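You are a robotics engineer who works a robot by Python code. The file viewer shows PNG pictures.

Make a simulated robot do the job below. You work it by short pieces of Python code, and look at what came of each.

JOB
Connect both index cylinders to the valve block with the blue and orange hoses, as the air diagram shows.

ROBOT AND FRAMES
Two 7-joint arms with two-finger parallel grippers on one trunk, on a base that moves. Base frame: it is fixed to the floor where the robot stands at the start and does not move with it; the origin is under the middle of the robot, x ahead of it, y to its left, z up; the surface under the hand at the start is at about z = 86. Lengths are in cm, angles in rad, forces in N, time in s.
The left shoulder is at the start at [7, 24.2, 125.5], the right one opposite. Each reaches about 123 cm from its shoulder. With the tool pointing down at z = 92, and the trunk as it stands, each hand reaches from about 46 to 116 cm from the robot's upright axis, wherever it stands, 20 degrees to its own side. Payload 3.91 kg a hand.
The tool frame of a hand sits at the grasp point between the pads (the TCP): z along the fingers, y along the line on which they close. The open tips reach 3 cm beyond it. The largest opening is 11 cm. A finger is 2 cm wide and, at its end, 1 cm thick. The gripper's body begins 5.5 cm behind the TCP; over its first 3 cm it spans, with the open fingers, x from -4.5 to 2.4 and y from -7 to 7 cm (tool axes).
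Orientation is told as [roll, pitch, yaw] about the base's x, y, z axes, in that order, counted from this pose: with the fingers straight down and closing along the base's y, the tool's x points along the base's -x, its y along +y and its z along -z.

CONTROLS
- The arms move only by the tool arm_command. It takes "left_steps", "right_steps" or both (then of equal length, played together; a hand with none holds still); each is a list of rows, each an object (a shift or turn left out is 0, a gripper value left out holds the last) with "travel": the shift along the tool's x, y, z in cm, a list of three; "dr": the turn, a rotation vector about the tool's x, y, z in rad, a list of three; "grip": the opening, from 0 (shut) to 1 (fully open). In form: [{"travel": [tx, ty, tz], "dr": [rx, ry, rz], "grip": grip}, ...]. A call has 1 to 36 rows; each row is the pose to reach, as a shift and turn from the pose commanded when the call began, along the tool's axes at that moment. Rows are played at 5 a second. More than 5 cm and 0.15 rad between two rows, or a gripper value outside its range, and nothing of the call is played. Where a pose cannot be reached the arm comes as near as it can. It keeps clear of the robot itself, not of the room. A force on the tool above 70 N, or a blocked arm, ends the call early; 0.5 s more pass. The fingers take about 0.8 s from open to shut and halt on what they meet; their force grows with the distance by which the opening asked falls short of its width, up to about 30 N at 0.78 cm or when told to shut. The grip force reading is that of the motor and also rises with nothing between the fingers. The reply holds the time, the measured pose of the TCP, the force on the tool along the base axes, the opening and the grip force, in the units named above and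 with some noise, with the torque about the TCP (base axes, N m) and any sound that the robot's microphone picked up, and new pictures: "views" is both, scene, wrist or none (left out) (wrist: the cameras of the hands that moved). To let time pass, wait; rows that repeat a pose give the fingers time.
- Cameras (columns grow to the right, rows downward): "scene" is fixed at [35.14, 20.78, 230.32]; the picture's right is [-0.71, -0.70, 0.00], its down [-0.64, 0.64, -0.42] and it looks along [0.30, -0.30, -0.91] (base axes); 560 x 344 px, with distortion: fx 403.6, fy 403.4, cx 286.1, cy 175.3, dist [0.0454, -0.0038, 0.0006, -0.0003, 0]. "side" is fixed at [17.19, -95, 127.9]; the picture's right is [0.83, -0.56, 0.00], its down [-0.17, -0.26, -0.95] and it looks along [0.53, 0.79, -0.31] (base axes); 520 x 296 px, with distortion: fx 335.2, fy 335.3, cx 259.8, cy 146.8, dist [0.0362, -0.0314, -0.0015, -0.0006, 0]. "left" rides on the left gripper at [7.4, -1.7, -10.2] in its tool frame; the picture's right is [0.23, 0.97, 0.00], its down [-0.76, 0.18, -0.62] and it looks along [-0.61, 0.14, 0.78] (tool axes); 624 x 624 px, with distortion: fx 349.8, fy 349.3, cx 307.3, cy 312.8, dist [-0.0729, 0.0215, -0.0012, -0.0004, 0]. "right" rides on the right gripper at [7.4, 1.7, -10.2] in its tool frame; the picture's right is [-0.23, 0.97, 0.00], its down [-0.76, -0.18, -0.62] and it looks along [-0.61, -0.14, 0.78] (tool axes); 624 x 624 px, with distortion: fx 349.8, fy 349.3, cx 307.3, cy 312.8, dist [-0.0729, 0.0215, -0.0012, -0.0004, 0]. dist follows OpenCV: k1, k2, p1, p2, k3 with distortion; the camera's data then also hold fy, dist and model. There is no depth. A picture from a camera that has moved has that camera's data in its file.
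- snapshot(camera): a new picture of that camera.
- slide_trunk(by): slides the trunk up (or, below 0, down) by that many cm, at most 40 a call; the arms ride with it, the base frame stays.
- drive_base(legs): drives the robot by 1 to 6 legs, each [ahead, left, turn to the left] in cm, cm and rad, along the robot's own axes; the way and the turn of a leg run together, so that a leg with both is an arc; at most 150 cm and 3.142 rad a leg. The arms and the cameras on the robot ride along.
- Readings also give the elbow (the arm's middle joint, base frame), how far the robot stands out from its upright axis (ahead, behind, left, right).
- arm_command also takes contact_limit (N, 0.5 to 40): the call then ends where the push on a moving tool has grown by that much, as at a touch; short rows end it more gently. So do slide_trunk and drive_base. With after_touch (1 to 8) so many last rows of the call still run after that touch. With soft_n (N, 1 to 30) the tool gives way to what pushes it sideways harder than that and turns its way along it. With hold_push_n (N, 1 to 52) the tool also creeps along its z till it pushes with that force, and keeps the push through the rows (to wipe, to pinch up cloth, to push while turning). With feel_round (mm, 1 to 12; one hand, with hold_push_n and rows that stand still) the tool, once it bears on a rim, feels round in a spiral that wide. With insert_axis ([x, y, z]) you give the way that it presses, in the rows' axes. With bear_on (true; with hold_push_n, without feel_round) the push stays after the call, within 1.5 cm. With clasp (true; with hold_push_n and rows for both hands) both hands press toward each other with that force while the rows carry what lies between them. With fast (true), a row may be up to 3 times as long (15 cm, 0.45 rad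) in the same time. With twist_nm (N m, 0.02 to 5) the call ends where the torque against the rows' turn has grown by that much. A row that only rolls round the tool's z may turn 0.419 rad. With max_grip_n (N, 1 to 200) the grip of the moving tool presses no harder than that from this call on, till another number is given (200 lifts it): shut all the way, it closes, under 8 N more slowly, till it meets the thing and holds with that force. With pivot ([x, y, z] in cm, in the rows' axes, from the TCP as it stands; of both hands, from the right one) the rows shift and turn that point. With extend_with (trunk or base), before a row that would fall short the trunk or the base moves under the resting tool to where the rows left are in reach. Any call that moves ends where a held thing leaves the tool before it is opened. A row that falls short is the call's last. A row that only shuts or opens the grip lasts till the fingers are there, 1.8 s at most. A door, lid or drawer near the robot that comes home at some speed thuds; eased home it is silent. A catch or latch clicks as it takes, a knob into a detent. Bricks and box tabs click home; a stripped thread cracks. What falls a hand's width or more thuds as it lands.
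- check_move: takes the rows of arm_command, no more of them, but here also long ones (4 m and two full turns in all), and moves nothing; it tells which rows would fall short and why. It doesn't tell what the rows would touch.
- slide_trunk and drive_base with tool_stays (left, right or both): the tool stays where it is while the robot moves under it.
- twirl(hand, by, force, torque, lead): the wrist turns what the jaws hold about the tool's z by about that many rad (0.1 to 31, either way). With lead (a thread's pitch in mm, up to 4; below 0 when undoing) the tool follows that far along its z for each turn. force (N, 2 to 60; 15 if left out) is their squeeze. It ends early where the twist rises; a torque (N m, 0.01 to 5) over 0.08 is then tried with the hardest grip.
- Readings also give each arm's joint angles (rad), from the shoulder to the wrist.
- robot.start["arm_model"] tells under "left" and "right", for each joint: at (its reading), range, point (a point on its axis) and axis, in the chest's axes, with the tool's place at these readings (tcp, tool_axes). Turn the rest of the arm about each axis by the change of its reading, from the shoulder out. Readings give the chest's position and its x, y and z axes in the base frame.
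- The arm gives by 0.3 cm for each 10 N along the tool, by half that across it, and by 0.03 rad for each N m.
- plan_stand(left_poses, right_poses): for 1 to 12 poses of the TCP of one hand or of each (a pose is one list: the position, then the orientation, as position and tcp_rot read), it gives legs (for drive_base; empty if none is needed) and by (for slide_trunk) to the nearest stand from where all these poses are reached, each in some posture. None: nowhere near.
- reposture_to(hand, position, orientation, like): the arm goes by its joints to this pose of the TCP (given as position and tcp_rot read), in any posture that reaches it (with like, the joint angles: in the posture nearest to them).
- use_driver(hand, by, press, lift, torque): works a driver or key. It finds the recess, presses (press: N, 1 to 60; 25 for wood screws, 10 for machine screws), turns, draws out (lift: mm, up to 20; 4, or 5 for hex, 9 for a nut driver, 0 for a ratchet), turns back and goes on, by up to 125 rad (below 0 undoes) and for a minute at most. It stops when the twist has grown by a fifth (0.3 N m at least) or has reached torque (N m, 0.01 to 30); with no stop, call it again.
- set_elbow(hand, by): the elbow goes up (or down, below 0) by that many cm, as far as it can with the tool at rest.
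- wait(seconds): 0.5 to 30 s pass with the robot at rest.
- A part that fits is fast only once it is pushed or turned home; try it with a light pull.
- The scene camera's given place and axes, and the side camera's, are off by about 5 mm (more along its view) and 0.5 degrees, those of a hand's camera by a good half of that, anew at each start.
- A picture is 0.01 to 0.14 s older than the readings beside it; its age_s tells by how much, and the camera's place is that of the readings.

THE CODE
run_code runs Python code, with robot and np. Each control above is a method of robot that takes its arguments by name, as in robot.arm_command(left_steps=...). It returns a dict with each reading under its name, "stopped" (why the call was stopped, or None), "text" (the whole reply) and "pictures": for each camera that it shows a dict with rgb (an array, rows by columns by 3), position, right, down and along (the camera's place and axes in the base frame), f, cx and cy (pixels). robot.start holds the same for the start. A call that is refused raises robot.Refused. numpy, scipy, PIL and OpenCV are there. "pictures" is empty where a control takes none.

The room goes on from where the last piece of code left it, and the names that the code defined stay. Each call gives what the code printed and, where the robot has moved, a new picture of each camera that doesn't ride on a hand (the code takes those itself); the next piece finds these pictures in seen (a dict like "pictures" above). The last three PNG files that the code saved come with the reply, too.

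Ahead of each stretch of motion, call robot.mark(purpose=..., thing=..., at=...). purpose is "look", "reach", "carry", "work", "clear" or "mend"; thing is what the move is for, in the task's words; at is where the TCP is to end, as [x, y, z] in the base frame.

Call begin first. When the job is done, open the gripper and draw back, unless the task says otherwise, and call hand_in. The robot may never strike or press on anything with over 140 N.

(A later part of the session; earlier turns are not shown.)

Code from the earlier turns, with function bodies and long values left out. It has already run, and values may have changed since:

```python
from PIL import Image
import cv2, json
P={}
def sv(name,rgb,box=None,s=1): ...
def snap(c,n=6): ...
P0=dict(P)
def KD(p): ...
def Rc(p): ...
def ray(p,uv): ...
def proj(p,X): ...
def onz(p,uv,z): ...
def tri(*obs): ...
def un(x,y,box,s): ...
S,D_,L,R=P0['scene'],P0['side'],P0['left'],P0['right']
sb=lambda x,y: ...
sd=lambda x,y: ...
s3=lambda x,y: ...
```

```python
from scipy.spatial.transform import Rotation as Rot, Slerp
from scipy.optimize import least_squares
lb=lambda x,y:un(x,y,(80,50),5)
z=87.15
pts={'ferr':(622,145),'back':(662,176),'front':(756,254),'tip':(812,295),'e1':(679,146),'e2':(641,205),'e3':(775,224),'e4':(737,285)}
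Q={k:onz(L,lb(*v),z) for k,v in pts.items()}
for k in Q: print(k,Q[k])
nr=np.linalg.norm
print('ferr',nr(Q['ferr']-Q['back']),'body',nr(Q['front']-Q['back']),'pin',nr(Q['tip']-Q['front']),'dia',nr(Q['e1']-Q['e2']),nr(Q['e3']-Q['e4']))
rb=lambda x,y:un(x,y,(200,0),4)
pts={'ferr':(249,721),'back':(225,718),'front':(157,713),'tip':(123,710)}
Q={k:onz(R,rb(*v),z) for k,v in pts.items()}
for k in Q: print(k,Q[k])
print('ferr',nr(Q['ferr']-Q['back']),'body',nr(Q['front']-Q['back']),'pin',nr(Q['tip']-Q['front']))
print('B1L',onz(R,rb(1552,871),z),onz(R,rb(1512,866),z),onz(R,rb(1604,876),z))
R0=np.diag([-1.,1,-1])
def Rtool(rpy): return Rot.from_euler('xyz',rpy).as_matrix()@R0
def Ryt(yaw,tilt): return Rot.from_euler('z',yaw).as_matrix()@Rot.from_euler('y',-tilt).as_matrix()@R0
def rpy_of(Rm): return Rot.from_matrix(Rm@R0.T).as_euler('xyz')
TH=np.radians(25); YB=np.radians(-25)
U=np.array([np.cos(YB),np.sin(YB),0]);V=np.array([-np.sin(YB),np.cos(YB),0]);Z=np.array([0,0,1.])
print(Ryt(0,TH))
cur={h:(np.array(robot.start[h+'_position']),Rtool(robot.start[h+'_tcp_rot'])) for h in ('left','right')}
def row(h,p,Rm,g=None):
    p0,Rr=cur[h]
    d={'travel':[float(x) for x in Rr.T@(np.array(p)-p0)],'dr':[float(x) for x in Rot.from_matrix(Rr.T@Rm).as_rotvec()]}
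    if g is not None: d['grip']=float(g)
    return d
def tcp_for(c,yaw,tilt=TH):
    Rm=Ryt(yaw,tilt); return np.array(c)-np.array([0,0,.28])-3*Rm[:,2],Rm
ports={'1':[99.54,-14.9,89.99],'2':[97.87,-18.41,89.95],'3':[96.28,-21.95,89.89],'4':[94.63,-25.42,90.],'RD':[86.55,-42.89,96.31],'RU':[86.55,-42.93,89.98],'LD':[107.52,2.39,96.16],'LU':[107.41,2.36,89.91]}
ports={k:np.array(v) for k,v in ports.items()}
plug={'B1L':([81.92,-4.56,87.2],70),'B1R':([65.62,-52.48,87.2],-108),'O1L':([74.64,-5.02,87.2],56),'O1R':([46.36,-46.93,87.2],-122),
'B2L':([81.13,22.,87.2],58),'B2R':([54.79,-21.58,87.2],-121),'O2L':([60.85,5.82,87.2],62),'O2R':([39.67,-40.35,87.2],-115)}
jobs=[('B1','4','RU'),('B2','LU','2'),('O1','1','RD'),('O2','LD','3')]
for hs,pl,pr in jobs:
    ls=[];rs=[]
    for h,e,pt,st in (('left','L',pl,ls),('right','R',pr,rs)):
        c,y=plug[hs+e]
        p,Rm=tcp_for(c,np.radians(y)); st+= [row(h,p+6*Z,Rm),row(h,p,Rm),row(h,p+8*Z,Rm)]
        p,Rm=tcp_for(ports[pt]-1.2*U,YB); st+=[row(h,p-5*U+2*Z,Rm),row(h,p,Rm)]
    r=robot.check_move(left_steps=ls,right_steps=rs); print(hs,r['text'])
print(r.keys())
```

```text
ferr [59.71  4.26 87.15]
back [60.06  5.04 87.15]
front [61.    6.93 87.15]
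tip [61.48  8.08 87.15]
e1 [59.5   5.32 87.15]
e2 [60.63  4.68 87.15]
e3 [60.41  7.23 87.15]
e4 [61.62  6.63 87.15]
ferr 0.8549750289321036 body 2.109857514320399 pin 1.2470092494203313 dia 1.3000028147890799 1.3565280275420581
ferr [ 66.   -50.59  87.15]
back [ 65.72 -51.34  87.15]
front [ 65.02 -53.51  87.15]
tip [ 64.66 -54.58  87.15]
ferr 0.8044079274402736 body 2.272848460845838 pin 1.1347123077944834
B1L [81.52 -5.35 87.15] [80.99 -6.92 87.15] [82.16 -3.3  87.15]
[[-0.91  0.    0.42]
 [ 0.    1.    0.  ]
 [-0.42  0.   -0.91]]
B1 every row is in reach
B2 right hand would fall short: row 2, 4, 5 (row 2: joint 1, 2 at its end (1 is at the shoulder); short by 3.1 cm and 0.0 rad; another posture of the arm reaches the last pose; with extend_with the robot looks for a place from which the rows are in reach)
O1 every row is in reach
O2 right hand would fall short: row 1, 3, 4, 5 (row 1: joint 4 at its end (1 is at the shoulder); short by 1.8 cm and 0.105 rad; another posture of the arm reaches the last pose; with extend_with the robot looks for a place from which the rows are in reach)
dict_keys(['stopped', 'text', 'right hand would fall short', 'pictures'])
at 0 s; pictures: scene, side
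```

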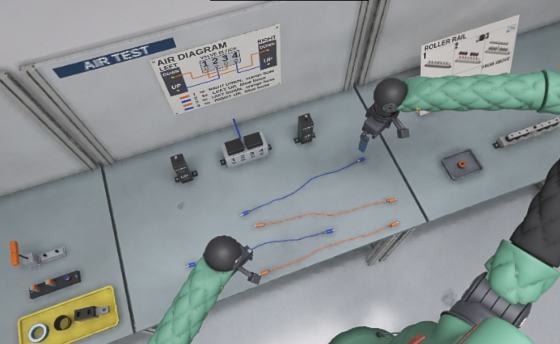

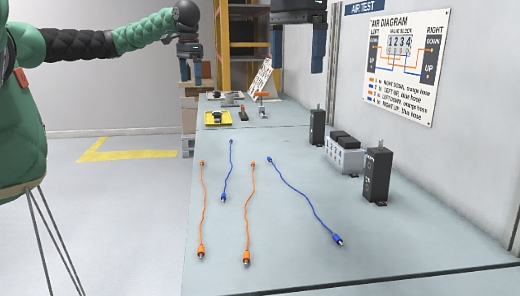

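```python
AM=robot.start['arm_model']
def fk(h,q,full=False):
    m=AM[h];Rm=np.eye(3);t=np.zeros(3);ax=[];pt=[]
    for i in range(7):
        a=np.array(m['axis'][i]);a=a/nr(a);p=np.array(m['point'][i])
        ax.append(Rm@a);pt.append(Rm@p+t)
        Ri=Rot.from_rotvec(a*(q[i]-m['at'][i])).as_matrix()
        t=Rm@(p-Ri@p)+t;Rm=Rm@Ri
    P_=Rm@np.array(m['tcp'])+t;RR=Rm@np.array(m['tool_axes']).T
    if full: return P_,RR,np.array(ax),np.array(pt)
    return P_,RR
def ik(h,p,Rm,q,it=12,k=0.03):
    rg=np.array(AM[h]['range']);mid=rg.mean(1);hw=(rg[:,1]-rg[:,0])/2;q=np.array(q,float)
    for _ in range(it):
        P_,RR,ax,pt=fk(h,q,True)
        e=np.r_[(p-P_)/30,Rot.from_matrix(Rm@RR.T).as_rotvec()]
        J=np.vstack([np.cross(ax,P_-pt).T/30,ax.T])
        Jp=J.T@np.linalg.inv(J@J.T+1e-4*np.eye(6))
        x=(q-mid)/hw
        dq=Jp@e-(np.eye(7)-Jp@J)@(k*x**5*3)
        q=np.clip(q+np.clip(dq,-.2,.2),rg[:,0],rg[:,1])
    P_,RR,ax,pt=fk(h,q,True)
    return q,nr(p-P_)+30*nr(Rot.from_matrix(Rm@RR.T).as_rotvec()),pt
def simstand(xy,hd,dz=0,q0=None,verbose=False):
    Rb=Rot.from_euler('z',hd).as_matrix();C=np.array(robot.start['chest axes']).T
    cp=np.array([xy[0],xy[1],dz])+Rb@np.array(robot.start['chest position']);CR=Rb@C
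    out={}
    for h,e in (('left','L'),('right','R')):
        q=np.array(AM[h]['at'] if q0 is None or h not in q0 else q0[h]);rg=np.array(AM[h]['range'])
        worst=0;mm=np.ones(7)*9
        for hs,pl,pr in jobs:
            c,y=plug[hs+e];p,Rm=tcp_for(c,np.radians(y));p2,R2=tcp_for(ports[pl if e=='L' else pr]-1.2*U,YB)
            for nm,(pp,RR) in zip(['pre','grasp','up','ins','out'],[(p+8*Z,Rm),(p,Rm),(p+8*Z,Rm),(p2,R2),(p2+8*Z-5*U,R2)]):
                pc=CR.T@(pp-cp);Rc_=CR.T@RR
                pa,Ra=fk(h,q);n=int(max(nr(pc-pa)/6,nr(Rot.from_matrix(Rc_@Ra.T).as_rotvec())/.25))+1
                sl=Slerp([0,1],Rot.from_matrix([Ra,Rc_]))
                for s in np.linspace(0,1,n+1)[1:]:
                    q,er,pt=ik(h,pa+(pc-pa)*s,sl(s).as_matrix(),q,it=5)
                    worst=max(worst,er);mm=np.minimum(mm,np.minimum(q-rg[:,0],rg[:,1]-q))
                if verbose and nm in('grasp','ins'): print(h,hs,nm,q,round(er,2),'elbow',CR@pt[3]+cp)
        out[h]=(round(worst,2),mm)
    return out
for xy,hd in [((0,0),0),((0,0),YB),(tuple((14*V)[:2]),YB),(tuple((20*V)[:2]),YB),(tuple((14*V-4*U)[:2]),YB)]:
    print(np.array(xy),hd,simstand(xy,hd))
print(simstand(tuple((16*V)[:2]),YB,verbose=True))
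```

```text
[0 0] 0 {'left': (np.float64(0.0), array([1.22, 0.41, 0.57, 0.39, 0.85, 0.29, 0.23])), 'right': (np.float64(24.2), array([0.  , 0.  , 1.71, 0.  , 1.03, 0.65, 0.76]))}
[0 0] -0.4363323129985824 {'left': (np.float64(0.0), array([1.3 , 1.01, 0.65, 0.15, 0.76, 0.18, 0.42])), 'right': (np.float64(69.43), array([0.  , 0.  , 1.47, 0.21, 1.02, 0.54, 0.75]))}
[ 5.92 12.69] -0.4363323129985824 {'left': (np.float64(0.01), array([1.2 , 0.79, 0.54, 0.21, 0.78, 0.21, 0.68])), 'right': (np.float64(51.3), array([0.  , 0.  , 1.54, 0.17, 1.01, 0.58, 0.76]))}
[ 8.45 18.13] -0.4363323129985824 {'left': (np.float64(0.01), array([1.18, 0.7 , 0.52, 0.26, 0.8 , 0.23, 0.78])), 'right': (np.float64(43.76), array([0.  , 0.  , 1.58, 0.18, 0.99, 0.6 , 0.74]))}
[ 2.29 14.38] -0.4363323129985824 {'left': (np.float64(0.01), array([1.21, 0.75, 0.56, 0.29, 0.8 , 0.23, 0.61])), 'right': (np.float64(55.12), array([0.  , 0.  , 1.55, 0.25, 1.04, 0.58, 0.75]))}
left B1 grasp [ 1.59  0.5  -1.95  1.68 -1.72  1.62 -0.28] 0.0 elbow [ 77.53  33.4  124.87]
left B1 ins [ 1.59  0.36 -1.91  1.42 -1.93  1.06 -1.92] 0.0 elbow [ 77.    25.9  125.22]
left B2 grasp [ 1.55  1.03 -1.93  2.08 -2.02  1.61 -0.58] 0.0 elbow [ 70.03  60.93 123.48]
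left B2 ins [ 1.55  0.8  -1.84  1.51 -1.91  0.98 -2.27] 0.0 elbow [ 75.19  49.14 123.6 ]
left O1 grasp [ 1.54  0.51 -1.9   1.87 -1.84  1.67 -0.33] 0.0 elbow [ 77.47  34.01 122.9 ]
left O1 ins [ 1.61  0.53 -1.93  1.49 -1.93  1.01 -2.01] 0.0 elbow [ 77.51  35.2  125.89]
left O2 grasp [ 1.58  0.61 -2.01  2.24 -1.82  1.67  0.04] 0.0 elbow [ 77.17  39.67 124.43]
left O2 ins [ 1.67  0.8  -1.9   1.54 -1.83  1.   -2.29] 0.0 elbow [ 75.04  49.53 128.23]
right B1 grasp [-1.15  2.57  0.59  1.66 -1.58  1.13 -0.68] 4.74 elbow [ 30.75 -54.06 141.63]
right B1 ins [-1.15  2.57  0.73  1.54 -1.69  0.68 -1.96] 17.0 elbow [ 30.96 -53.78 142.01]
right B2 grasp [-1.15  2.57  0.82  2.09 -1.56  1.31  0.11] 17.34 elbow [ 31.06 -53.61 142.27]
right B2 ins [-1.15  2.57  0.93  1.54 -1.81  0.87 -1.63] 48.76 elbow [ 31.16 -53.41 142.62]
right O1 grasp [-1.06  2.41  0.47  2.08 -1.69  1.18 -0.24] 0.0 elbow [ 22.3  -57.93 143.05]
right O1 ins [-1.15  2.57  0.8   1.55 -1.63  0.76 -2.03] 10.38 elbow [ 31.04 -53.66 142.2 ]
right O2 grasp [-1.04  2.4   0.45  2.29 -1.84  1.2  -0.12] 0.0 elbow [ 21.4  -58.22 143.23]
right O2 ins [-1.15  2.57  0.91  1.54 -1.8   0.84 -1.68] 43.99 elbow [ 31.14 -53.45 142.55]
{'left': (np.float64(0.01), array([1.19, 0.76, 0.53, 0.23, 0.78, 0.21, 0.72])), 'right': (np.float64(48.76), array([0.  , 0.  , 1.55, 0.17, 1.  , 0.59, 0.75]))}
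at 0 s; pictures: none, as the robot has not moved
```

```python
pL,RL=fk('left',AM['left']['at'])
M=np.diag([1,-1,1.])
pt_=M@pL+np.array([0,.34,0]);Rt_=M@RL@M
import itertools
for s in itertools.product([1,-1],repeat=4):
    q=np.array(AM['left']['at'])*np.array([1,1,s[0],1,s[1],s[2],s[3]])
    p,Rm=fk('right',q)
    if nr(p-pt_)<5: print(s,nr(p-pt_),nr(Rot.from_matrix(Rm@Rt_.T).as_rotvec()))
sols=[]
rng=np.random.default_rng(0)
c,y=plug['B1R'];p,Rm=tcp_for(c,np.radians(y))
C=np.array(robot.start['chest axes']).T;cp=np.array(robot.start['chest position'])
rg=np.array(AM['right']['range'])
for i in range(40):
    q,er,pt=ik('right',C.T@(p+8*Z-cp),C.T@Rm,rng.uniform(rg[:,0],rg[:,1]),it=60)
    if er<.1: sols.append(np.r_[q,C@pt[3]+cp])
for s in sorted(sols,key=lambda s:(round(s[1]>1.57),round(s[5]>0),s[0])): print(s)
```

```text
(1, 1, 1, 1) 0.04924283804502761 0.0030519294432934823
(1, 1, 1, -1) 0.04052105168732373 2.665605930565694
(1, -1, -1, 1) 3.4441663410128958 3.105218973801195
(1, -1, -1, -1) 3.4328457018502703 0.542558337641412
Traceback (most recent call last):
  File "code6", line 18, in <module>
    for s in sorted(sols,key=lambda s:(round(s[1]>1.57),round(s[5]>0),s[0])): print(s)
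             ~~~~~~^^^^^^^^^^^^^^^^^^^^^^^^^^^^^^^^^^^^^^^^^^^^^^^^^^^^^^^^^
  File "code6", line 18, in <lambda>
    for s in sorted(sols,key=lambda s:(round(s[1]>1.57),round(s[5]>0),s[0])): print(s)
                                       ~~~~~^^^^^^^^^^^
TypeError: type numpy.bool doesn't define __round__ method
at 0 s; pictures: none, as the robot has not moved
```

```python
for s in sorted(sols,key=lambda s:(int(s[1]>1.57),int(s[5]>0),s[0]))[::2]: print(s)
q0={'right':AM['left']['at']}
for xy,hd,dz in [((0,0),0,0),((0,0),YB,0),(tuple((14*V)[:2]),YB,0),(tuple((14*V)[:2]),YB,8),(tuple((14*V-4*U)[:2]),YB,0)]:
    print(np.array(xy),hd,dz,simstand(xy,hd,dz,q0))
print(simstand((0,0),0,0,q0,verbose=True))
```

```text
[ 0.74 -0.35  0.74  1.93 -1.22 -1.84  0.71 44.01 -8.24 89.31]
[  1.45   1.21  -1.63   1.93   1.25  -1.8    2.6   29.18 -73.66 122.56]
[  1.62   1.2   -1.83   1.93   1.29  -1.74   2.62  29.77 -73.49 125.62]
[ 0.74 -0.34  0.74  1.93  1.93  1.85 -2.43 43.94 -8.38 89.18]
[  1.37   1.21  -1.54   1.93  -1.91   1.83  -0.55  28.95 -73.67 121.24]
[  1.64   1.2   -1.86   1.93  -1.85   1.73  -0.52  29.84 -73.45 125.98]
[  2.09  -0.31   2.45   1.93   0.67   0.5   -2.06  53.75 -10.16 149.03]
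[  2.15  -0.23   2.54   1.93   0.44   0.44  -1.87  53.11 -13.87 152.05]
[ -0.84   2.28   0.34   1.93  -1.53   1.24  -0.46  36.22 -64.66 146.84]
[0 0] 0 0 {'left': (np.float64(0.0), array([1.22, 0.41, 0.57, 0.39, 0.85, 0.29, 0.23])), 'right': (np.float64(0.79), array([1.28, 0.92, 0.58, 0.  , 0.76, 0.15, 1.14]))}
[0 0] -0.4363323129985824 0 {'left': (np.float64(0.0), array([1.3 , 1.01, 0.65, 0.15, 0.76, 0.18, 0.42])), 'right': (np.float64(0.0), array([1.22, 0.32, 0.53, 0.21, 0.88, 0.27, 1.05]))}
[ 5.92 12.69] -0.4363323129985824 0 {'left': (np.float64(0.01), array([1.2 , 0.79, 0.54, 0.21, 0.78, 0.21, 0.68])), 'right': (np.float64(0.01), array([1.24, 0.57, 0.57, 0.17, 0.82, 0.22, 0.91]))}
[ 5.92 12.69] -0.4363323129985824 8 {'left': (np.float64(0.01), array([1.32, 0.77, 0.53, 0.26, 0.68, 0.22, 0.72])), 'right': (np.float64(0.01), array([1.35, 0.54, 0.56, 0.22, 0.72, 0.21, 0.94]))}
[ 2.29 14.38] -0.4363323129985824 0 {'left': (np.float64(0.01), array([1.21, 0.75, 0.56, 0.29, 0.8 , 0.23, 0.61])), 'right': (np.float64(0.0), array([1.25, 0.53, 0.58, 0.25, 0.84, 0.23, 0.83]))}
left B1 grasp [ 1.56  0.18 -1.92  1.44 -1.8   1.58 -0.61] 0.0 elbow [ 60.82  30.32 123.68]
left B1 ins [ 1.53  0.01 -1.84  1.14 -1.82  0.99 -2.32] 0.0 elbow [ 61.01  21.03 122.26]
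left B2 grasp [ 1.57  0.66 -1.92  1.75 -2.01  1.47 -0.94] 0.0 elbow [ 51.98  54.41 124.06]
left B2 ins [ 1.49  0.3  -1.77  1.04 -1.68  0.93 -2.77] 0.0 elbow [ 59.48  36.87 120.72]
left O1 grasp [ 1.55  0.24 -1.9   1.68 -1.91  1.58 -0.66] 0.0 elbow [ 60.33  33.64 123.39]
left O1 ins [ 1.54  0.14 -1.85  1.15 -1.77  0.94 -2.45] 0.0 elbow [ 60.98  28.15 122.73]
left O2 grasp [ 1.6   0.44 -1.99  2.08 -1.91  1.61 -0.36] 0.0 elbow [ 57.44  44.03 125.58]
left O2 ins [ 1.57  0.32 -1.79  1.07 -1.62  0.97 -2.77] 0.0 elbow [ 59.53  37.54 124.85]
right B1 grasp [ 1.47  1.18 -1.81  1.89 -1.93  1.65 -0.5 ] 0.0 elbow [ 30.86 -72.85 122.23]
right B1 ins [ 1.51  1.01 -1.78  1.73 -2.09  1.17 -1.83] 0.0 elbow [ 38.82 -68.08 122.65]
right B2 grasp [ 1.51  0.78 -1.9   2.13 -1.66  1.69  0.35] 0.0 elbow [ 47.74 -59.87 121.92]
right B2 ins [ 1.61  0.52 -1.94  1.43 -1.95  1.16 -1.65] 0.0 elbow [ 55.67 -48.15 126.  ]
right O1 grasp [ 1.48  1.35 -1.91  2.28 -1.89  1.7  -0.03] 0.0 elbow [ 21.97 -76.33 122.91]
right O1 ins [ 1.58  1.02 -1.77  1.76 -2.02  1.24 -1.86] 0.0 elbow [ 38.19 -68.63 125.23]
right O2 grasp [ 1.35  1.31 -1.84  2.46 -1.96  1.75  0.08] 0.0 elbow [ 23.6  -75.67 120.74]
right O2 ins [ 1.53  0.61 -1.82  1.49 -2.03  1.22 -1.68] 0.0 elbow [ 53.34 -52.29 122.93]
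{'left': (np.float64(0.0), array([1.22, 0.41, 0.57, 0.39, 0.85, 0.29, 0.23])), 'right': (np.float64(0.79), array([1.28, 0.92, 0.58, 0.  , 0.76, 0.15, 1.14]))}
at 0 s; pictures: none, as the robot has not moved
```

```python
for i in range(5):
    r=robot.snapshot(camera='left');p=r['pictures']['left']
    print({k:v for k,v in r.items() if k in('left_position','left_tcp_rot','left_force','time')},p['position'].tolist(),p['along'].tolist())
print(r.keys(), r['text'])
xy=(8*V)[:2]
print(simstand(tuple(xy),YB,0,q0))
Rb=Rot.from_euler('z',YB).as_matrix();cp2=np.array([xy[0],xy[1],0])+Rb@cp;CR=Rb@C
c,y=plug['B1R'];p,Rm=tcp_for(c,np.radians(y))
qt,er,pt=ik('right',CR.T@(p+8*Z-cp2),CR.T@Rm,[1.5,1.,-1.8,1.8,-1.9,1.6,-.5],it=30)
print(qt,er)
qa=np.array(AM['right']['at'])
for s in np.linspace(0,1,11):
    P_,RR,ax,pt=fk('right',qa+(qt-qa)*s,True)
    w=CR@P_+cp2;e=CR@pt[3]+cp2
    print(round(s,1),w,'u,v',w@U,w@V,'z axis',(CR@RR)[:,2],'elbow',e)
```

```text
{} [55.03, 13.05, 125.78] [0.6056, 0.1434, -0.7828]
{} [55.03, 13.05, 125.78] [0.6056, 0.1434, -0.7828]
{} [55.03, 13.05, 125.78] [0.6056, 0.1434, -0.7828]
{} [55.03, 13.05, 125.78] [0.6056, 0.1434, -0.7828]
{} [55.03, 13.05, 125.78] [0.6056, 0.1434, -0.7828]
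dict_keys(['stopped', 'text', 'taken', 'pictures']) taken
{'left': (np.float64(0.01), array([1.23, 0.89, 0.58, 0.17, 0.76, 0.2 , 0.58])), 'right': (np.float64(0.01), array([1.24, 0.46, 0.55, 0.17, 0.85, 0.24, 0.98]))}
[ 1.65  0.7  -1.89  1.69 -1.82  1.64 -0.69] 0.00020118717224833563
0.0 [ 38.85 -56.75 125.06] u,v 59.190924 -35.020168000000005 z axis [ 0.01 -0.   -1.  ] elbow [-10.1  -63.72 152.56]
0.1 [ 33.88 -64.45 122.56] u,v 57.94332736661821 -44.09223386054702 z axis [ 0.05  0.03 -1.  ] elbow [-16.87 -64.89 146.67]
0.2 [ 30.44 -69.37 117.61] u,v 56.90656593460043 -50.00054843976479 z axis [ 0.08  0.08 -0.99] elbow [-20.85 -66.05 139.34]
0.3 [ 29.67 -71.51 111.18] u,v 57.107798867018 -52.269192710339524 z axis [ 0.1   0.15 -0.98] elbow [-21.71 -67.27 131.53]
0.4 [ 31.87 -71.1  104.53] u,v 58.92815211336949 -50.966703161567935 z axis [ 0.09  0.21 -0.97] elbow [-19.44 -68.51 124.26]
0.5 [ 36.57 -68.56  98.86] u,v 62.11954329370293 -46.68014985139818 z axis [ 0.06  0.25 -0.97] elbow [-14.41 -69.65 118.49]
0.6 [ 42.8  -64.54  94.88] u,v 66.06382653686093 -40.40188887147204 z axis [ 0.    0.25 -0.97] elbow [ -7.25 -70.47 114.97]
0.7 [ 49.47 -59.87  92.85] u,v 70.13717417817588 -33.348611188795275 z axis [-0.06  0.18 -0.98] elbow [  1.21 -70.7  114.16]
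0.8 [ 55.77 -55.51  92.65] u,v 74.00495241117639 -26.74455787741991 z axis [-0.12  0.05 -0.99] elbow [ 10.04 -70.07 116.22]
0.9 [ 61.3  -52.42  94.19] u,v 77.70862346326962 -21.607242484157286 z axis [-0.14 -0.16 -0.98] elbow [ 18.33 -68.33 120.97]
1.0 [ 66.02 -51.28  97.64] u,v 81.50148581801243 -18.57344353269588 z axis [-0.13 -0.4  -0.91] elbow [ 25.31 -65.31 127.96]
at 0 s; pictures: none, as the robot has not moved
```

```python
robot.mark(purpose='reach',thing='blue hose',at=[66,-51,99])
r=robot.drive_base(legs=[[0,8,float(YB)]])
print(r['text'])
P1={c:snap(c,8) for c in ['scene','side','left','right']}
ST={0:robot.start,1:r}
sv('a.png',P1['left']['rgb'],(0,0,624,440),s=2.5)
sv('b.png',P1['right']['rgb'],(0,0,624,440),s=2.5)
```

```text
time: 1.9
left_position: [64.52, -5.42, 115.53]
left_tcp_rot: [0.005, 0.002, -0.441]
left_force: [0.7, -0.1, 0.3]
left_ft_torque: [0.02, -0.02, -0.02]
left_opening: 11.02
left_grasp_force: 0.0
left_joint angles: [1.529, 0.826, -1.319, 2.154, -1.478, 1.77, -1.808]
left_elbow: [70.04, 43.64, 124.68]
right_position: [37.71, -56.92, 124.41]
right_tcp_rot: [0.004, 0.003, -0.442]
right_force: [-0.1, -0.6, -0.6]
right_ft_torque: [0.04, -0.02, -0.01]
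right_opening: 11.0
right_grasp_force: 0.0
right_joint angles: [-0.262, 2.11, 0.363, 2.098, -1.089, 1.36, -2.496]
right_elbow: [-12.12, -63.22, 152.58]
trunk travel left (down, up): [-70.0, 24.0]
robot x, y, heading: [1.44, 7.86, -0.441]
stands out: [67.7, 27.0, 70.1, 80.3]
chest position: [2.58, 7.34, 125.45]
chest axes: [[0.9044, -0.4267, -0.0077], [0.4267, 0.9044, 0.0017], [0.0062, -0.0048, 1.0]]
at 2 s; pictures: scene, side, a.png, b.png
```

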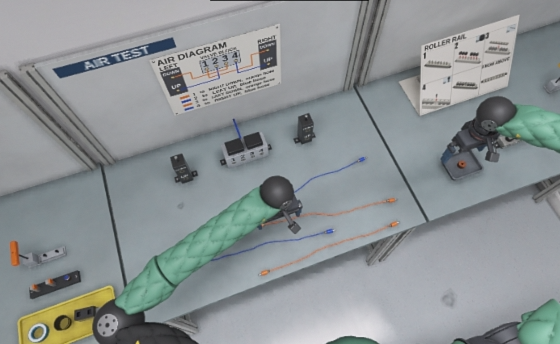

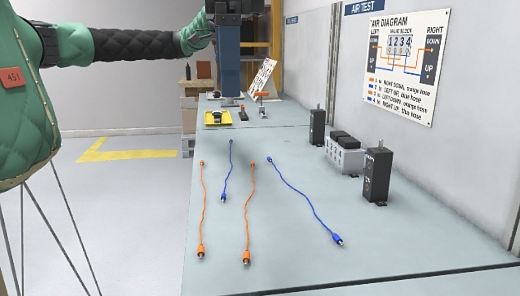

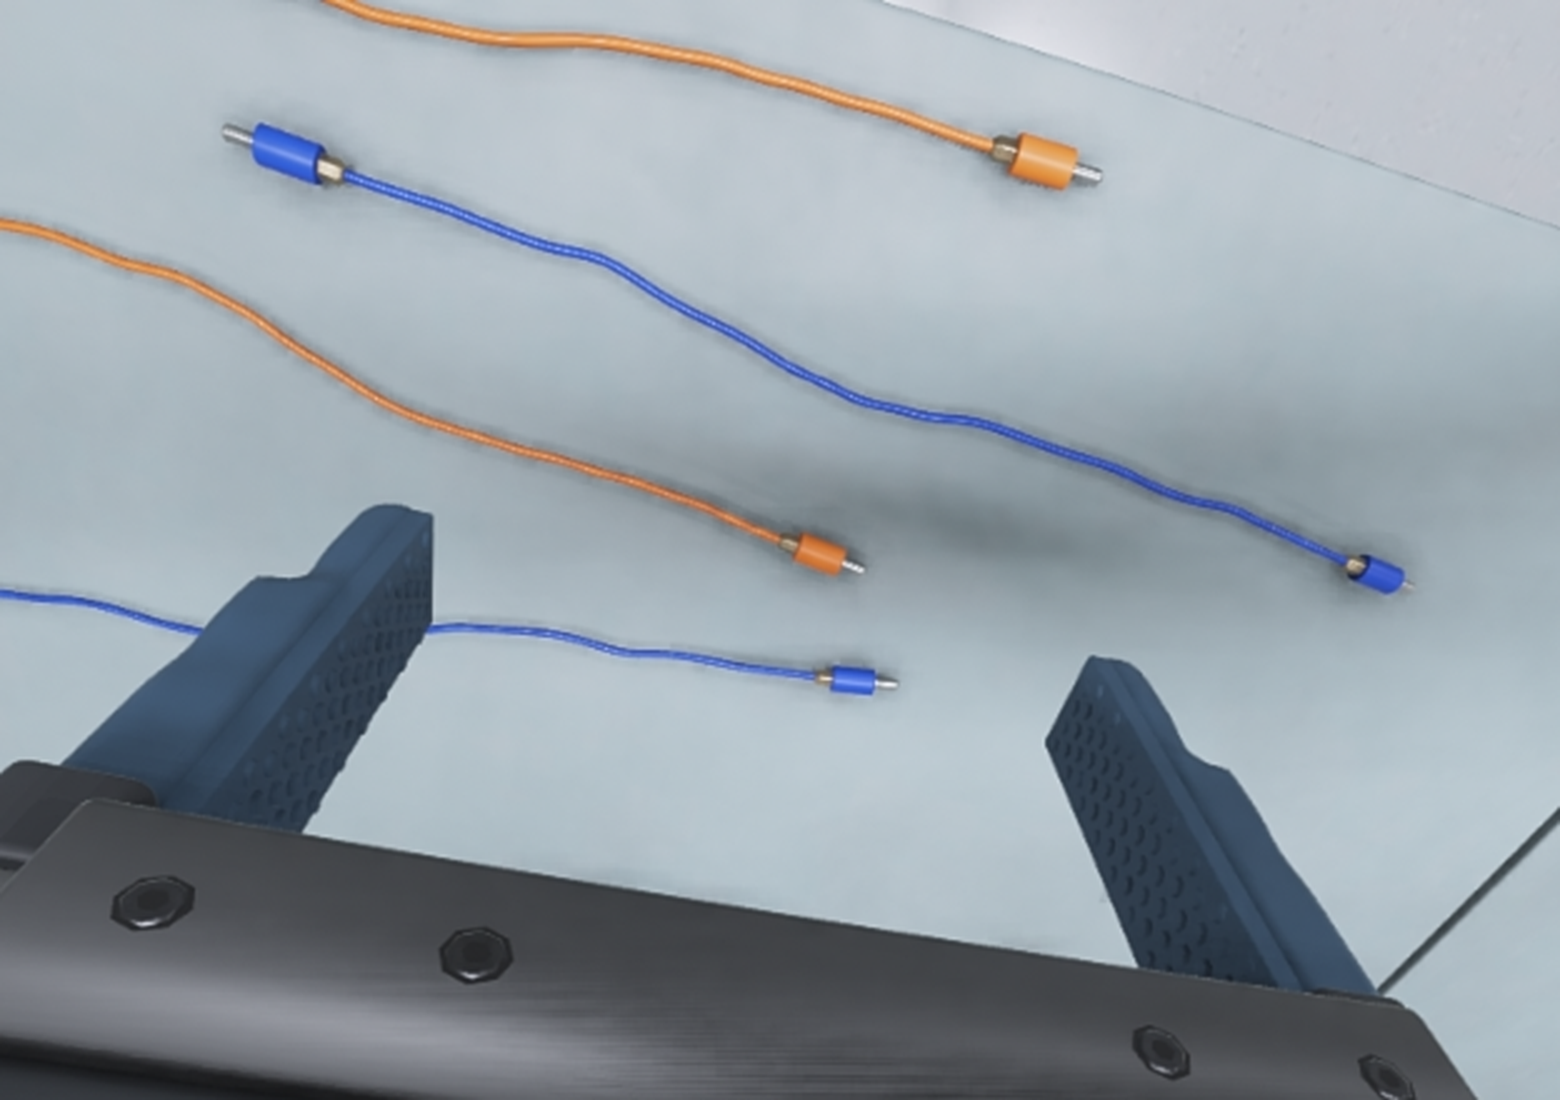

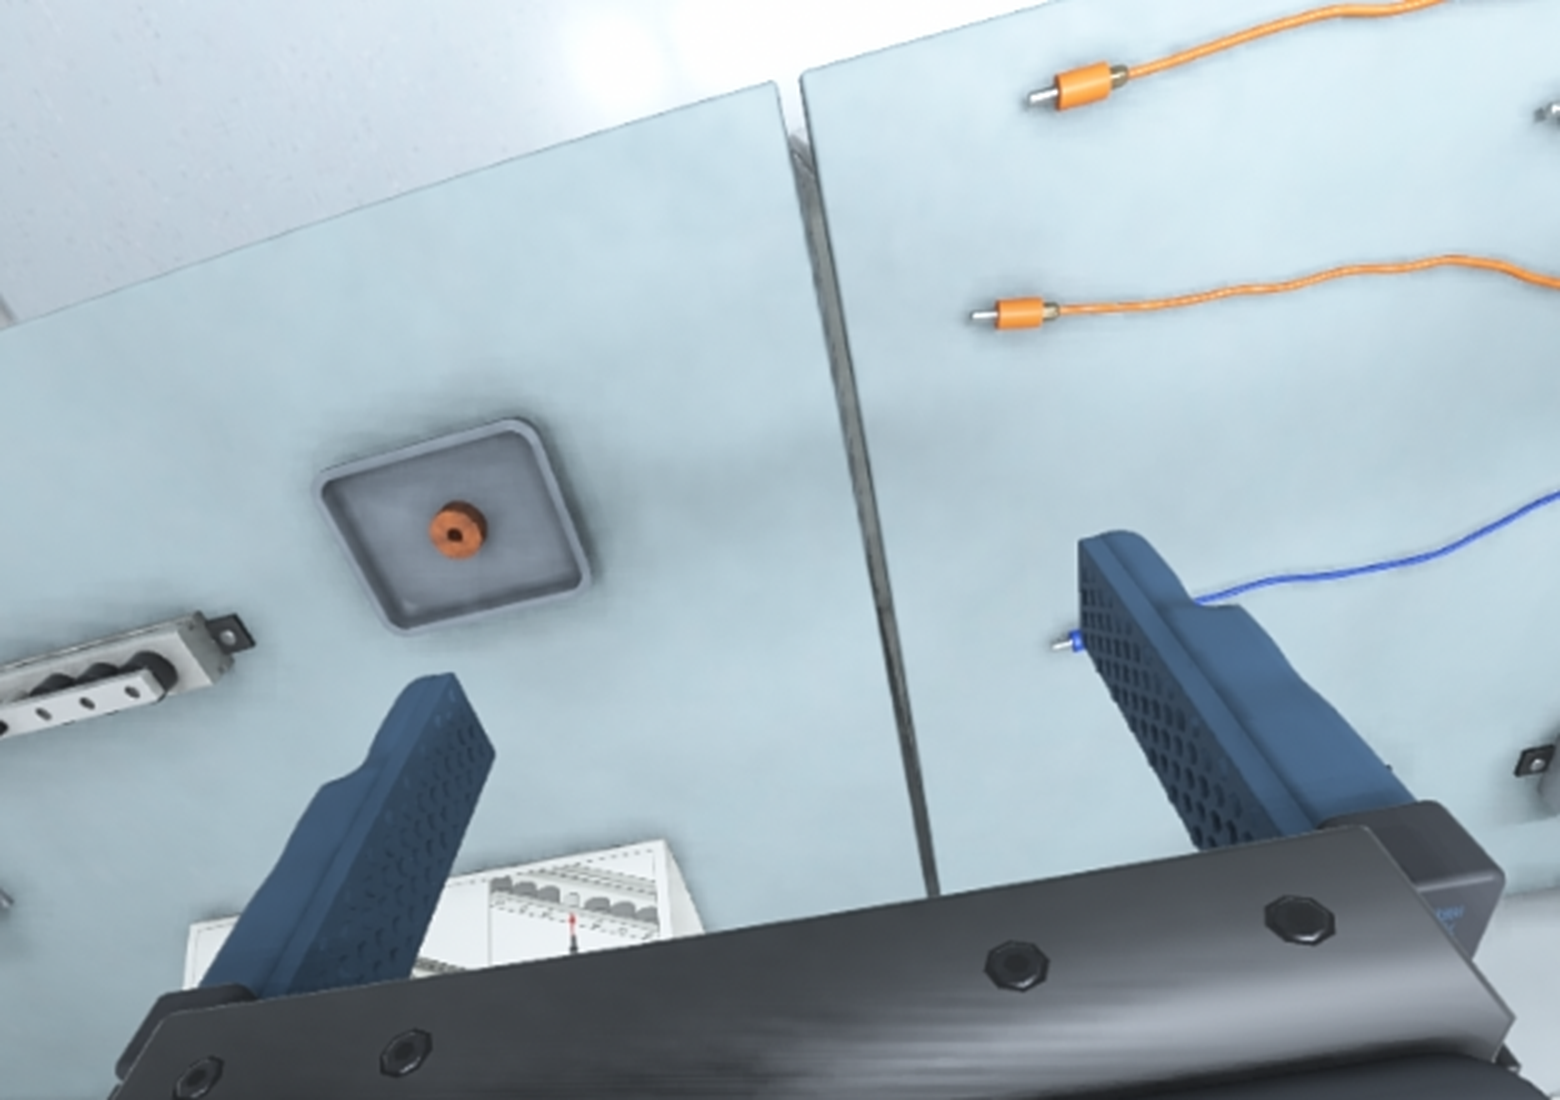

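```python
# nominal camera in tool
def camtool(h):
    s=-1 if h=='left' else 1
    t=np.array([7.4,1.7*s,-10.2]);out=[]
    for k in (0,1):
        p=(P0,P1)[k][h];st=ST[k];Rm=Rtool(st[h+'_tcp_rot'])
        out.append((Rm.T@(p['position']-np.array(st[h+'_position'])),Rm.T@Rc(p)))
    return out
for h in('left','right'):
    for t,Rr in camtool(h): print(h,t,np.round(Rr.T,4).tolist())
s25=lambda x,y:un(x,y,(0,0),2.5)
def fingerproj(h,op=11.0):
    s=-1 if h=='left' else 1
    Rr=camtool(h)[0][1]
    p=dict(P0[h]);p['position']=np.array([7.4,1.7*s,-10.2]);p['right'],p['down'],p['along']=Rr.T
    return proj(p,[[1,-op/2,3],[-1,-op/2,3],[1,op/2,3],[-1,op/2,3]])
print(fingerproj('left'),[s25(*x) for x in [(433,515),(433,622),(1092,657),(1046,742)]])
print(fingerproj('right'),[s25(*x) for x in [(455,673),(495,753),(1078,541),(1080,645)]])
sv('a.png',np.hstack([P1['left']['rgb'][190:290,120:200],P1['left']['rgb'][250:350,405:485]]),s=10)
sv('b.png',np.hstack([P1['right']['rgb'][255:355,135:215],P1['right']['rgb'][200:300,415:495]]),s=10)
```

```text
left [  7.38  -1.76 -10.36] [[0.2279, 0.9736, -0.0015], [-0.7613, 0.1771, -0.6239], [-0.6072, 0.1434, 0.7816]]
left [  7.38  -1.76 -10.2 ] [[0.2288, 0.9735, 0.0031], [-0.7601, 0.1808, -0.6242], [-0.6082, 0.1404, 0.7813]]
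right [  7.31   1.9  -10.29] [[-0.2289, 0.9734, 0.0004], [-0.7618, -0.1789, -0.6226], [-0.606, -0.143, 0.7824]]
right [  7.26   1.83 -10.28] [[-0.2267, 0.974, 0.0025], [-0.762, -0.1757, -0.6233], [-0.6067, -0.1433, 0.782]]
[[176.58 210.98]
 [176.24 254.34]
 [432.94 265.35]
 [414.45 300.82]] [(172.9, 205.7), (172.9, 248.5), (436.5, 262.5), (418.1, 296.5)]
[[181.39 266.11]
 [199.96 301.57]
 [437.62 211.45]
 [438.07 254.76]] [(181.7, 268.9), (197.7, 300.9), (430.9, 216.1), (431.7, 257.7)]
at 2 s; pictures: a.png, b.png
```

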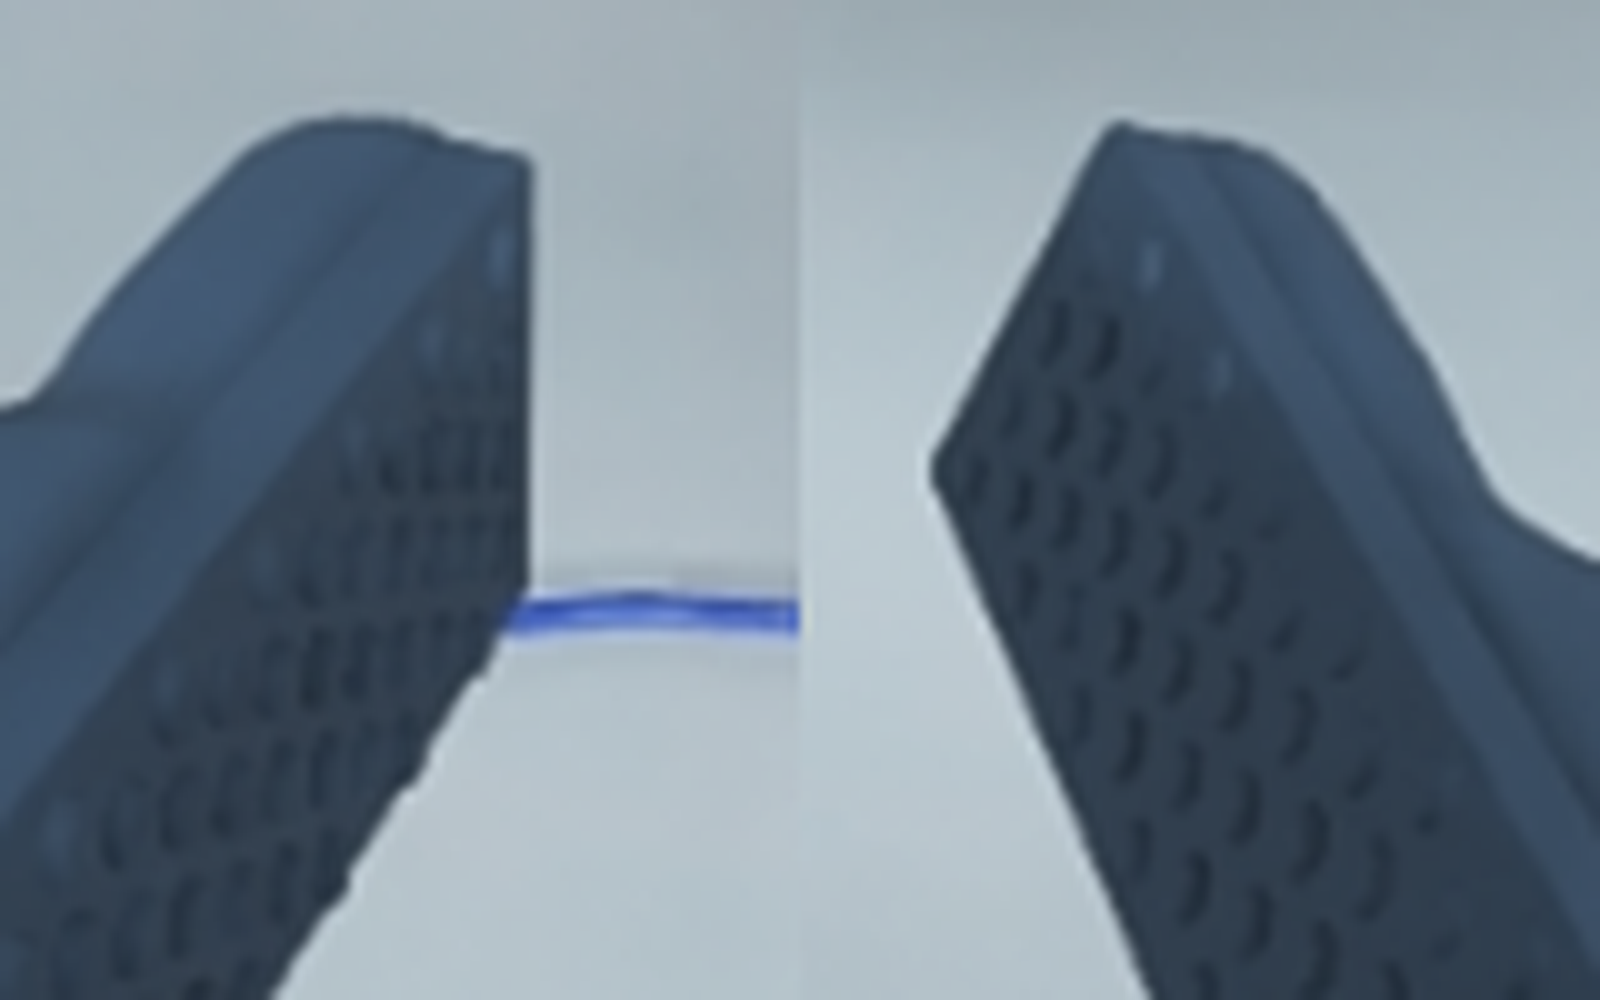

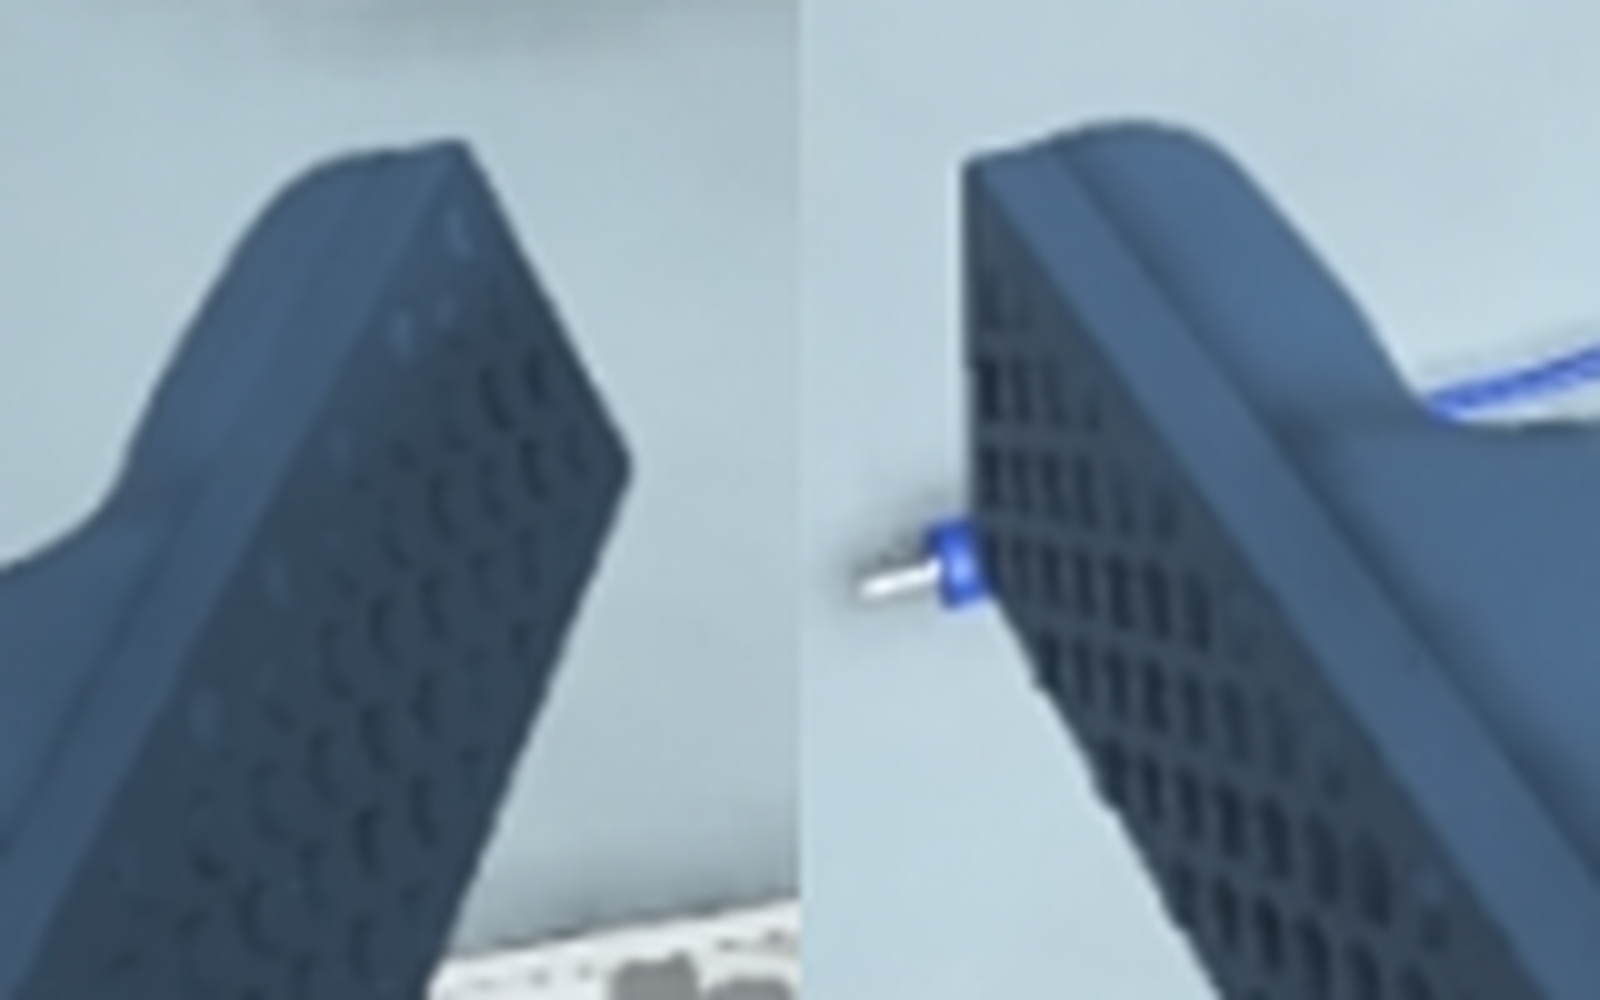

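```python
from scipy.ndimage import map_coordinates, gaussian_filter
def mountR(h):
    s=-1 if h=='left' else 1
    al=np.array([-7.4,-1.74*s,0])/nr([7.4,1.74]);el=np.arcsin(.7822)
    along=al*np.cos(el)+np.array([0,0,np.sin(el)]);down=al*np.sin(el)-np.array([0,0,np.cos(el)])
    return np.array([np.cross(down,along),down,along]).T
MT={'left':np.array([7.36,-1.74,-10.24]),'right':np.array([7.36,1.74,-10.24])}
print(mountR('left').T.round(4).tolist())
def ortho(Rm): u,s,vt=np.linalg.svd(Rm);return u@vt
def toolpose(p,h):
    Rm=ortho(Rc(p))@mountR(h).T;return p['position']-Rm@MT[h],Rm
CAL={c:np.zeros(6) for c in['scene','side','left','right']}
def cor(p,c,d=None):
    d=CAL[c] if d is None else d
    Rm=ortho(Rc(p));q=dict(p);q['position']=p['position']+Rm@d[:3]
    q['right'],q['down'],q['along']=(Rm@Rot.from_rotvec(d[3:]).as_matrix()).T
    return q
def fproj(p,X):
    Xc=(np.atleast_2d(X)-p['position'])@Rc(p);x=Xc[:,0]/Xc[:,2];y=Xc[:,1]/Xc[:,2];k1,k2,p1,p2,k3=p['dist'];r2=x*x+y*y
    g=1+k1*r2+k2*r2*r2
    return np.c_[p['f']*(x*g+2*p1*x*y+p2*(r2+2*x*x))+p['cx'],p['fy']*(y*g+p1*(r2+2*y*y)+2*p2*x*y)+p['cy']]
proj=fproj
def circ(c,a,r,n=48):
    e1=np.cross(a,[0,0,1.]);e1/=nr(e1);e2=np.cross(a,e1);t=np.linspace(0,2*np.pi,n,endpoint=False)
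    return c+r*(np.outer(np.cos(t),e1)+np.outer(np.sin(t),e2))
def cylpts(p,c,a,r,s0,s1): return proj(p,np.vstack([circ(c+a*s0,a,r),circ(c+a*s1,a,r)]))
def hull(uv): return uv[cv2.convexHull(uv.astype(np.float32),returnPoints=False)[:,0]]
def chroma(rgb,col):
    rgb=np.asarray(rgb,float)
    return rgb[...,2]-rgb[...,1] if col=='B' else rgb[...,0]-rgb[...,2]
def axis(yaw,pitch=0): return np.array([np.cos(yaw)*np.cos(pitch),np.sin(yaw)*np.cos(pitch),np.sin(pitch)])
def edges(p,c,a,r,Lb,col,w=3):
    H=hull(cylpts(p,c,a,r,-Lb/2,Lb/2));ch=chroma(p['rgb'],col);ce=H.mean(0)
    Hc=np.vstack([H,H[:1]]);sl=np.r_[0,np.cumsum(nr(np.diff(Hc,axis=0),axis=1))]
    n=int(min(80,max(16,sl[-1])));s=np.linspace(0,sl[-1],n,endpoint=False)
    f=lambda s:np.c_[np.interp(s%sl[-1],sl,Hc[:,0]),np.interp(s%sl[-1],sl,Hc[:,1])]
    pts=f(s);tg=f(s+.4)-f(s-.4);N=np.c_[tg[:,1],-tg[:,0]];N/=nr(N,axis=1)[:,None];N*=np.sign(((pts-ce)*N).sum(1))[:,None]
    ex=[hull(cylpts(p,c,a,.45,-Lb/2-.9,-Lb/2)).astype(np.float32),hull(cylpts(p,c,a,.27,Lb/2,Lb/2+1.2)).astype(np.float32)]
    E=[];NN=[];t=np.arange(-w,w+.01,.1)
    for q,nn in zip(pts,N):
        if not(4<q[0]<ch.shape[1]-5 and 4<q[1]<ch.shape[0]-5): continue
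        if cv2.pointPolygonTest(ex[0],(float(q[0]),float(q[1])),True)>-1: continue
        if cv2.pointPolygonTest(ex[1],(float(q[0]),float(q[1])),True)>-1: continue
        xy=q+np.outer(t,nn);v=map_coordinates(ch,[xy[:,1],xy[:,0]],order=1)
        i0=np.argmax(v[:len(t)*2//3]);hi=v[i0];lo=v[i0:].min()
        if hi<45 or lo>25 or hi-lo<45: continue
        g=-np.gradient(v);g[:i0]=0;g=np.clip(g-.3*g.max(),0,None)
        E.append(q+nn*(g@t)/g.sum());NN.append(nn)
    return np.array(E).reshape(-1,2),np.array(NN).reshape(-1,2)
def edgeres(p,c,a,r,Lb,E,N):
    uv=cylpts(p,c,a,r,-Lb/2,Lb/2)
    H=hull(uv);d=np.roll(H,-1,0)-H;n=np.c_[d[:,1],-d[:,0]];n/=nr(n,axis=1)[:,None]+1e-12
    n*=np.sign(((H-H.mean(0))*n).sum(1))[:,None]
    return (E@n.T-(H*n).sum(1)).max(1)
# point observations (view, cam, name, uv)
VW={0:P0,1:P1}
r13=lambda x,y:un(x,y,(0,0),1.3); r7=lambda x,y:un(x,y,(300,260),7)
OBS=[]
for n,a,b in [('1',(655,1035),(322,558)),('2',(722,1014),(360,595)),('3',(788,992),(402,635)),('4',(853,971),(446,672)),
   ('RD',(1177,808),(742,703)),('RU',(1172,866),(720,925)),('LD',(293,1096),(168,262)),('LU',(322,1147),(160,412))]:
    OBS+=[(0,'scene',n,sb(*a),.4),(0,'side',n,sd(*b),.4)]
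OBS+=[(0,'right','4',r7(1073,398),.3),(0,'right','RU',r7(314,268),.3),(0,'right','RD',r7(340,447),.3)]
for n,a,b in [('B1L',(736,639),(808,477)),('B1R',(1085,479),(1011,716)),('O1L',(779,676),(758,491)),('O1R',(1173,601),(738,769)),
   ('B2L',(574,796),(692,423)),('B2R',(989,693),(671,589)),('O2L',(793,819),(605,488)),('O2R',(1183,672),(602,750))]:
    OBS+=[(0,'scene',n,s3(*a),.5),(0,'side',n,s3(*b),.5)]
OBS+=[(0,'left','O2L',lb(708,215),.5),(0,'left','O1L',lb(184,767),.5),(0,'left','B2L',lb(1234,1208),.5),
 (0,'right','B1R',rb(191,715),.5),(0,'right','B1L',rb(1550,871),.5),(0,'right','O1L',rb(1588,681),.5),(0,'right','B2R',rb(1152,79),.5),
 (1,'left','B2R',s25(288,154),.5),(1,'left','O2L',s25(1044,161),.5),(1,'left','O1L',s25(820,554),.5),(1,'left','B1L',s25(853,681),.5),(1,'left','B2L',s25(1378,574),.5),
 (1,'right','O2R',s25(1084,86),.5),(1,'right','O1R',s25(1020,313),.5)]
FING={'left':[un(533,158,(120,190),10),un(530,588,(120,190),10),un(1115-800,118,(405,250),10),un(930-800,470,(405,250),10)],
      'right':[un(465,138,(135,255),10),un(635,468,(135,255),10),un(962-800,162,(415,200),10),un(970-800,575,(415,200),10)]}
PT={k:v.copy() for k,v in ports.items()};PT.update({k:np.array(v[0]) for k,v in plug.items()})
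def toolcam(h,d=None):
    p=dict(P0[h]);p['position']=MT[h];p['right'],p['down'],p['along']=mountR(h).T;return cor(p,h,d)
cams=['scene','side','left','right']
def BA0():
    names=list(PT)
    def res(x):
        cal={c:x[6*i:6*i+6] for i,c in enumerate(cams)};fz,fw,fo,zt=x[24:28];pt={n:x[28+3*i:31+3*i] for i,n in enumerate(names)}
        o=[]
        for v,c,n,uv,sg in OBS: o+=list((proj(cor(VW[v][c],c,cal[c]),pt[n])[0]-uv)/sg)
        for h in('left','right'):
            X=[[fw,-fo,fz],[-fw,-fo,fz],[fw,fo,fz],[-fw,fo,fz]]
            o+=list((proj(toolcam(h,cal[h]),X)-FING[h]).ravel()/.4)
        for c in cams: o+=list(cal[c][:3]/(.5 if c[0]=='s' else .3))+list(cal[c][3:]/(.008 if c[0]=='s' else .005))
        o+=[(fz-3)/.1,(fw-1)/.05,(fo-5.5)/.03]
        o+=[(pt[n][2]-zt)/.03 for n in plug]
        return np.array(o)
    x0=np.r_[np.concatenate([CAL[c] for c in cams]),3,1,5.5,87,np.concatenate([PT[n] for n in names])]
    s=least_squares(res,x0,loss='soft_l1');x=s.x
    sd_=np.sqrt(np.diag(np.linalg.inv(s.jac.T@s.jac)))
    for i,c in enumerate(cams): CAL[c]=x[6*i:6*i+6];print(c,CAL[c][:3],np.degrees(CAL[c][3:]),sd_[6*i:6*i+3])
    print('fz fw fo zt',x[24:28],sd_[24:28],'rms',np.sqrt(np.mean(s.fun**2)))
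    for i,n in enumerate(names): PT[n]=x[28+3*i:31+3*i];print(n,PT[n],'uv',np.array([PT[n]@U,PT[n]@V]),sd_[28+3*i:31+3*i])
BA0()
```

```text
[[0.2289, 0.9735, 0.0], [-0.7614, 0.179, -0.623], [-0.6065, 0.1426, 0.7822]]
scene [-0.05  0.05  0.13] [-0.11  0.    0.08] [0.45 0.45 0.34]
side [0.08 0.63 0.2 ] [-0.06 -0.04 -0.21] [0.25 0.28 0.24]
left [0.01 0.17 0.36] [0.15 0.19 0.03] [0.05 0.09 0.12]
right [ 0.11 -0.18 -0.41] [-0.4   0.01 -0.14] [0.04 0.08 0.13]
fz fw fo zt [ 2.98  0.97  5.52 86.43] [0.1  0.01 0.04 0.19] rms 0.5300207592673971
1 [ 99.61 -14.84  89.25] uv [96.55 28.65] [0.27 0.17 0.28]
2 [ 97.94 -18.36  89.21] uv [96.53 24.75] [0.27 0.17 0.27]
3 [ 96.33 -21.91  89.16] uv [96.57 20.85] [0.27 0.17 0.27]
4 [ 94.66 -25.36  89.26] uv [96.51 17.03] [0.26 0.12 0.26]
RD [ 86.58 -42.83  95.62] uv [96.57 -2.23] [0.23 0.1  0.24]
RU [ 86.59 -42.86  89.26] uv [96.59 -2.25] [0.23 0.11 0.25]
LD [107.63   2.51  95.4 ] uv [96.49 47.77] [0.3  0.19 0.29]
LU [107.53   2.48  89.13] uv [96.4  47.69] [0.3  0.19 0.31]
B1L [82.06 -4.51 86.43] uv [76.28 30.59] [0.2 0.1 0.2]
B1R [ 65.6  -52.58  86.43] uv [ 81.68 -19.93] [0.15 0.12 0.2 ]
O1L [74.73 -4.99 86.42] uv [69.84 27.06] [0.17 0.09 0.19]
O1R [ 46.19 -47.17  86.43] uv [ 61.8  -23.23] [0.13 0.11 0.2 ]
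B2L [81.28 22.11 86.43] uv [64.32 54.39] [0.2  0.15 0.19]
B2R [ 54.73 -21.52  86.45] uv [58.7   3.62] [0.12 0.1  0.2 ]
O2L [60.9   6.01 86.42] uv [52.65 31.19] [0.13 0.08 0.2 ]
O2R [ 39.67 -40.31  86.43] uv [ 52.99 -19.77] [0.11 0.1  0.2 ]
at 2 s; pictures: none, as the robot has not moved
```

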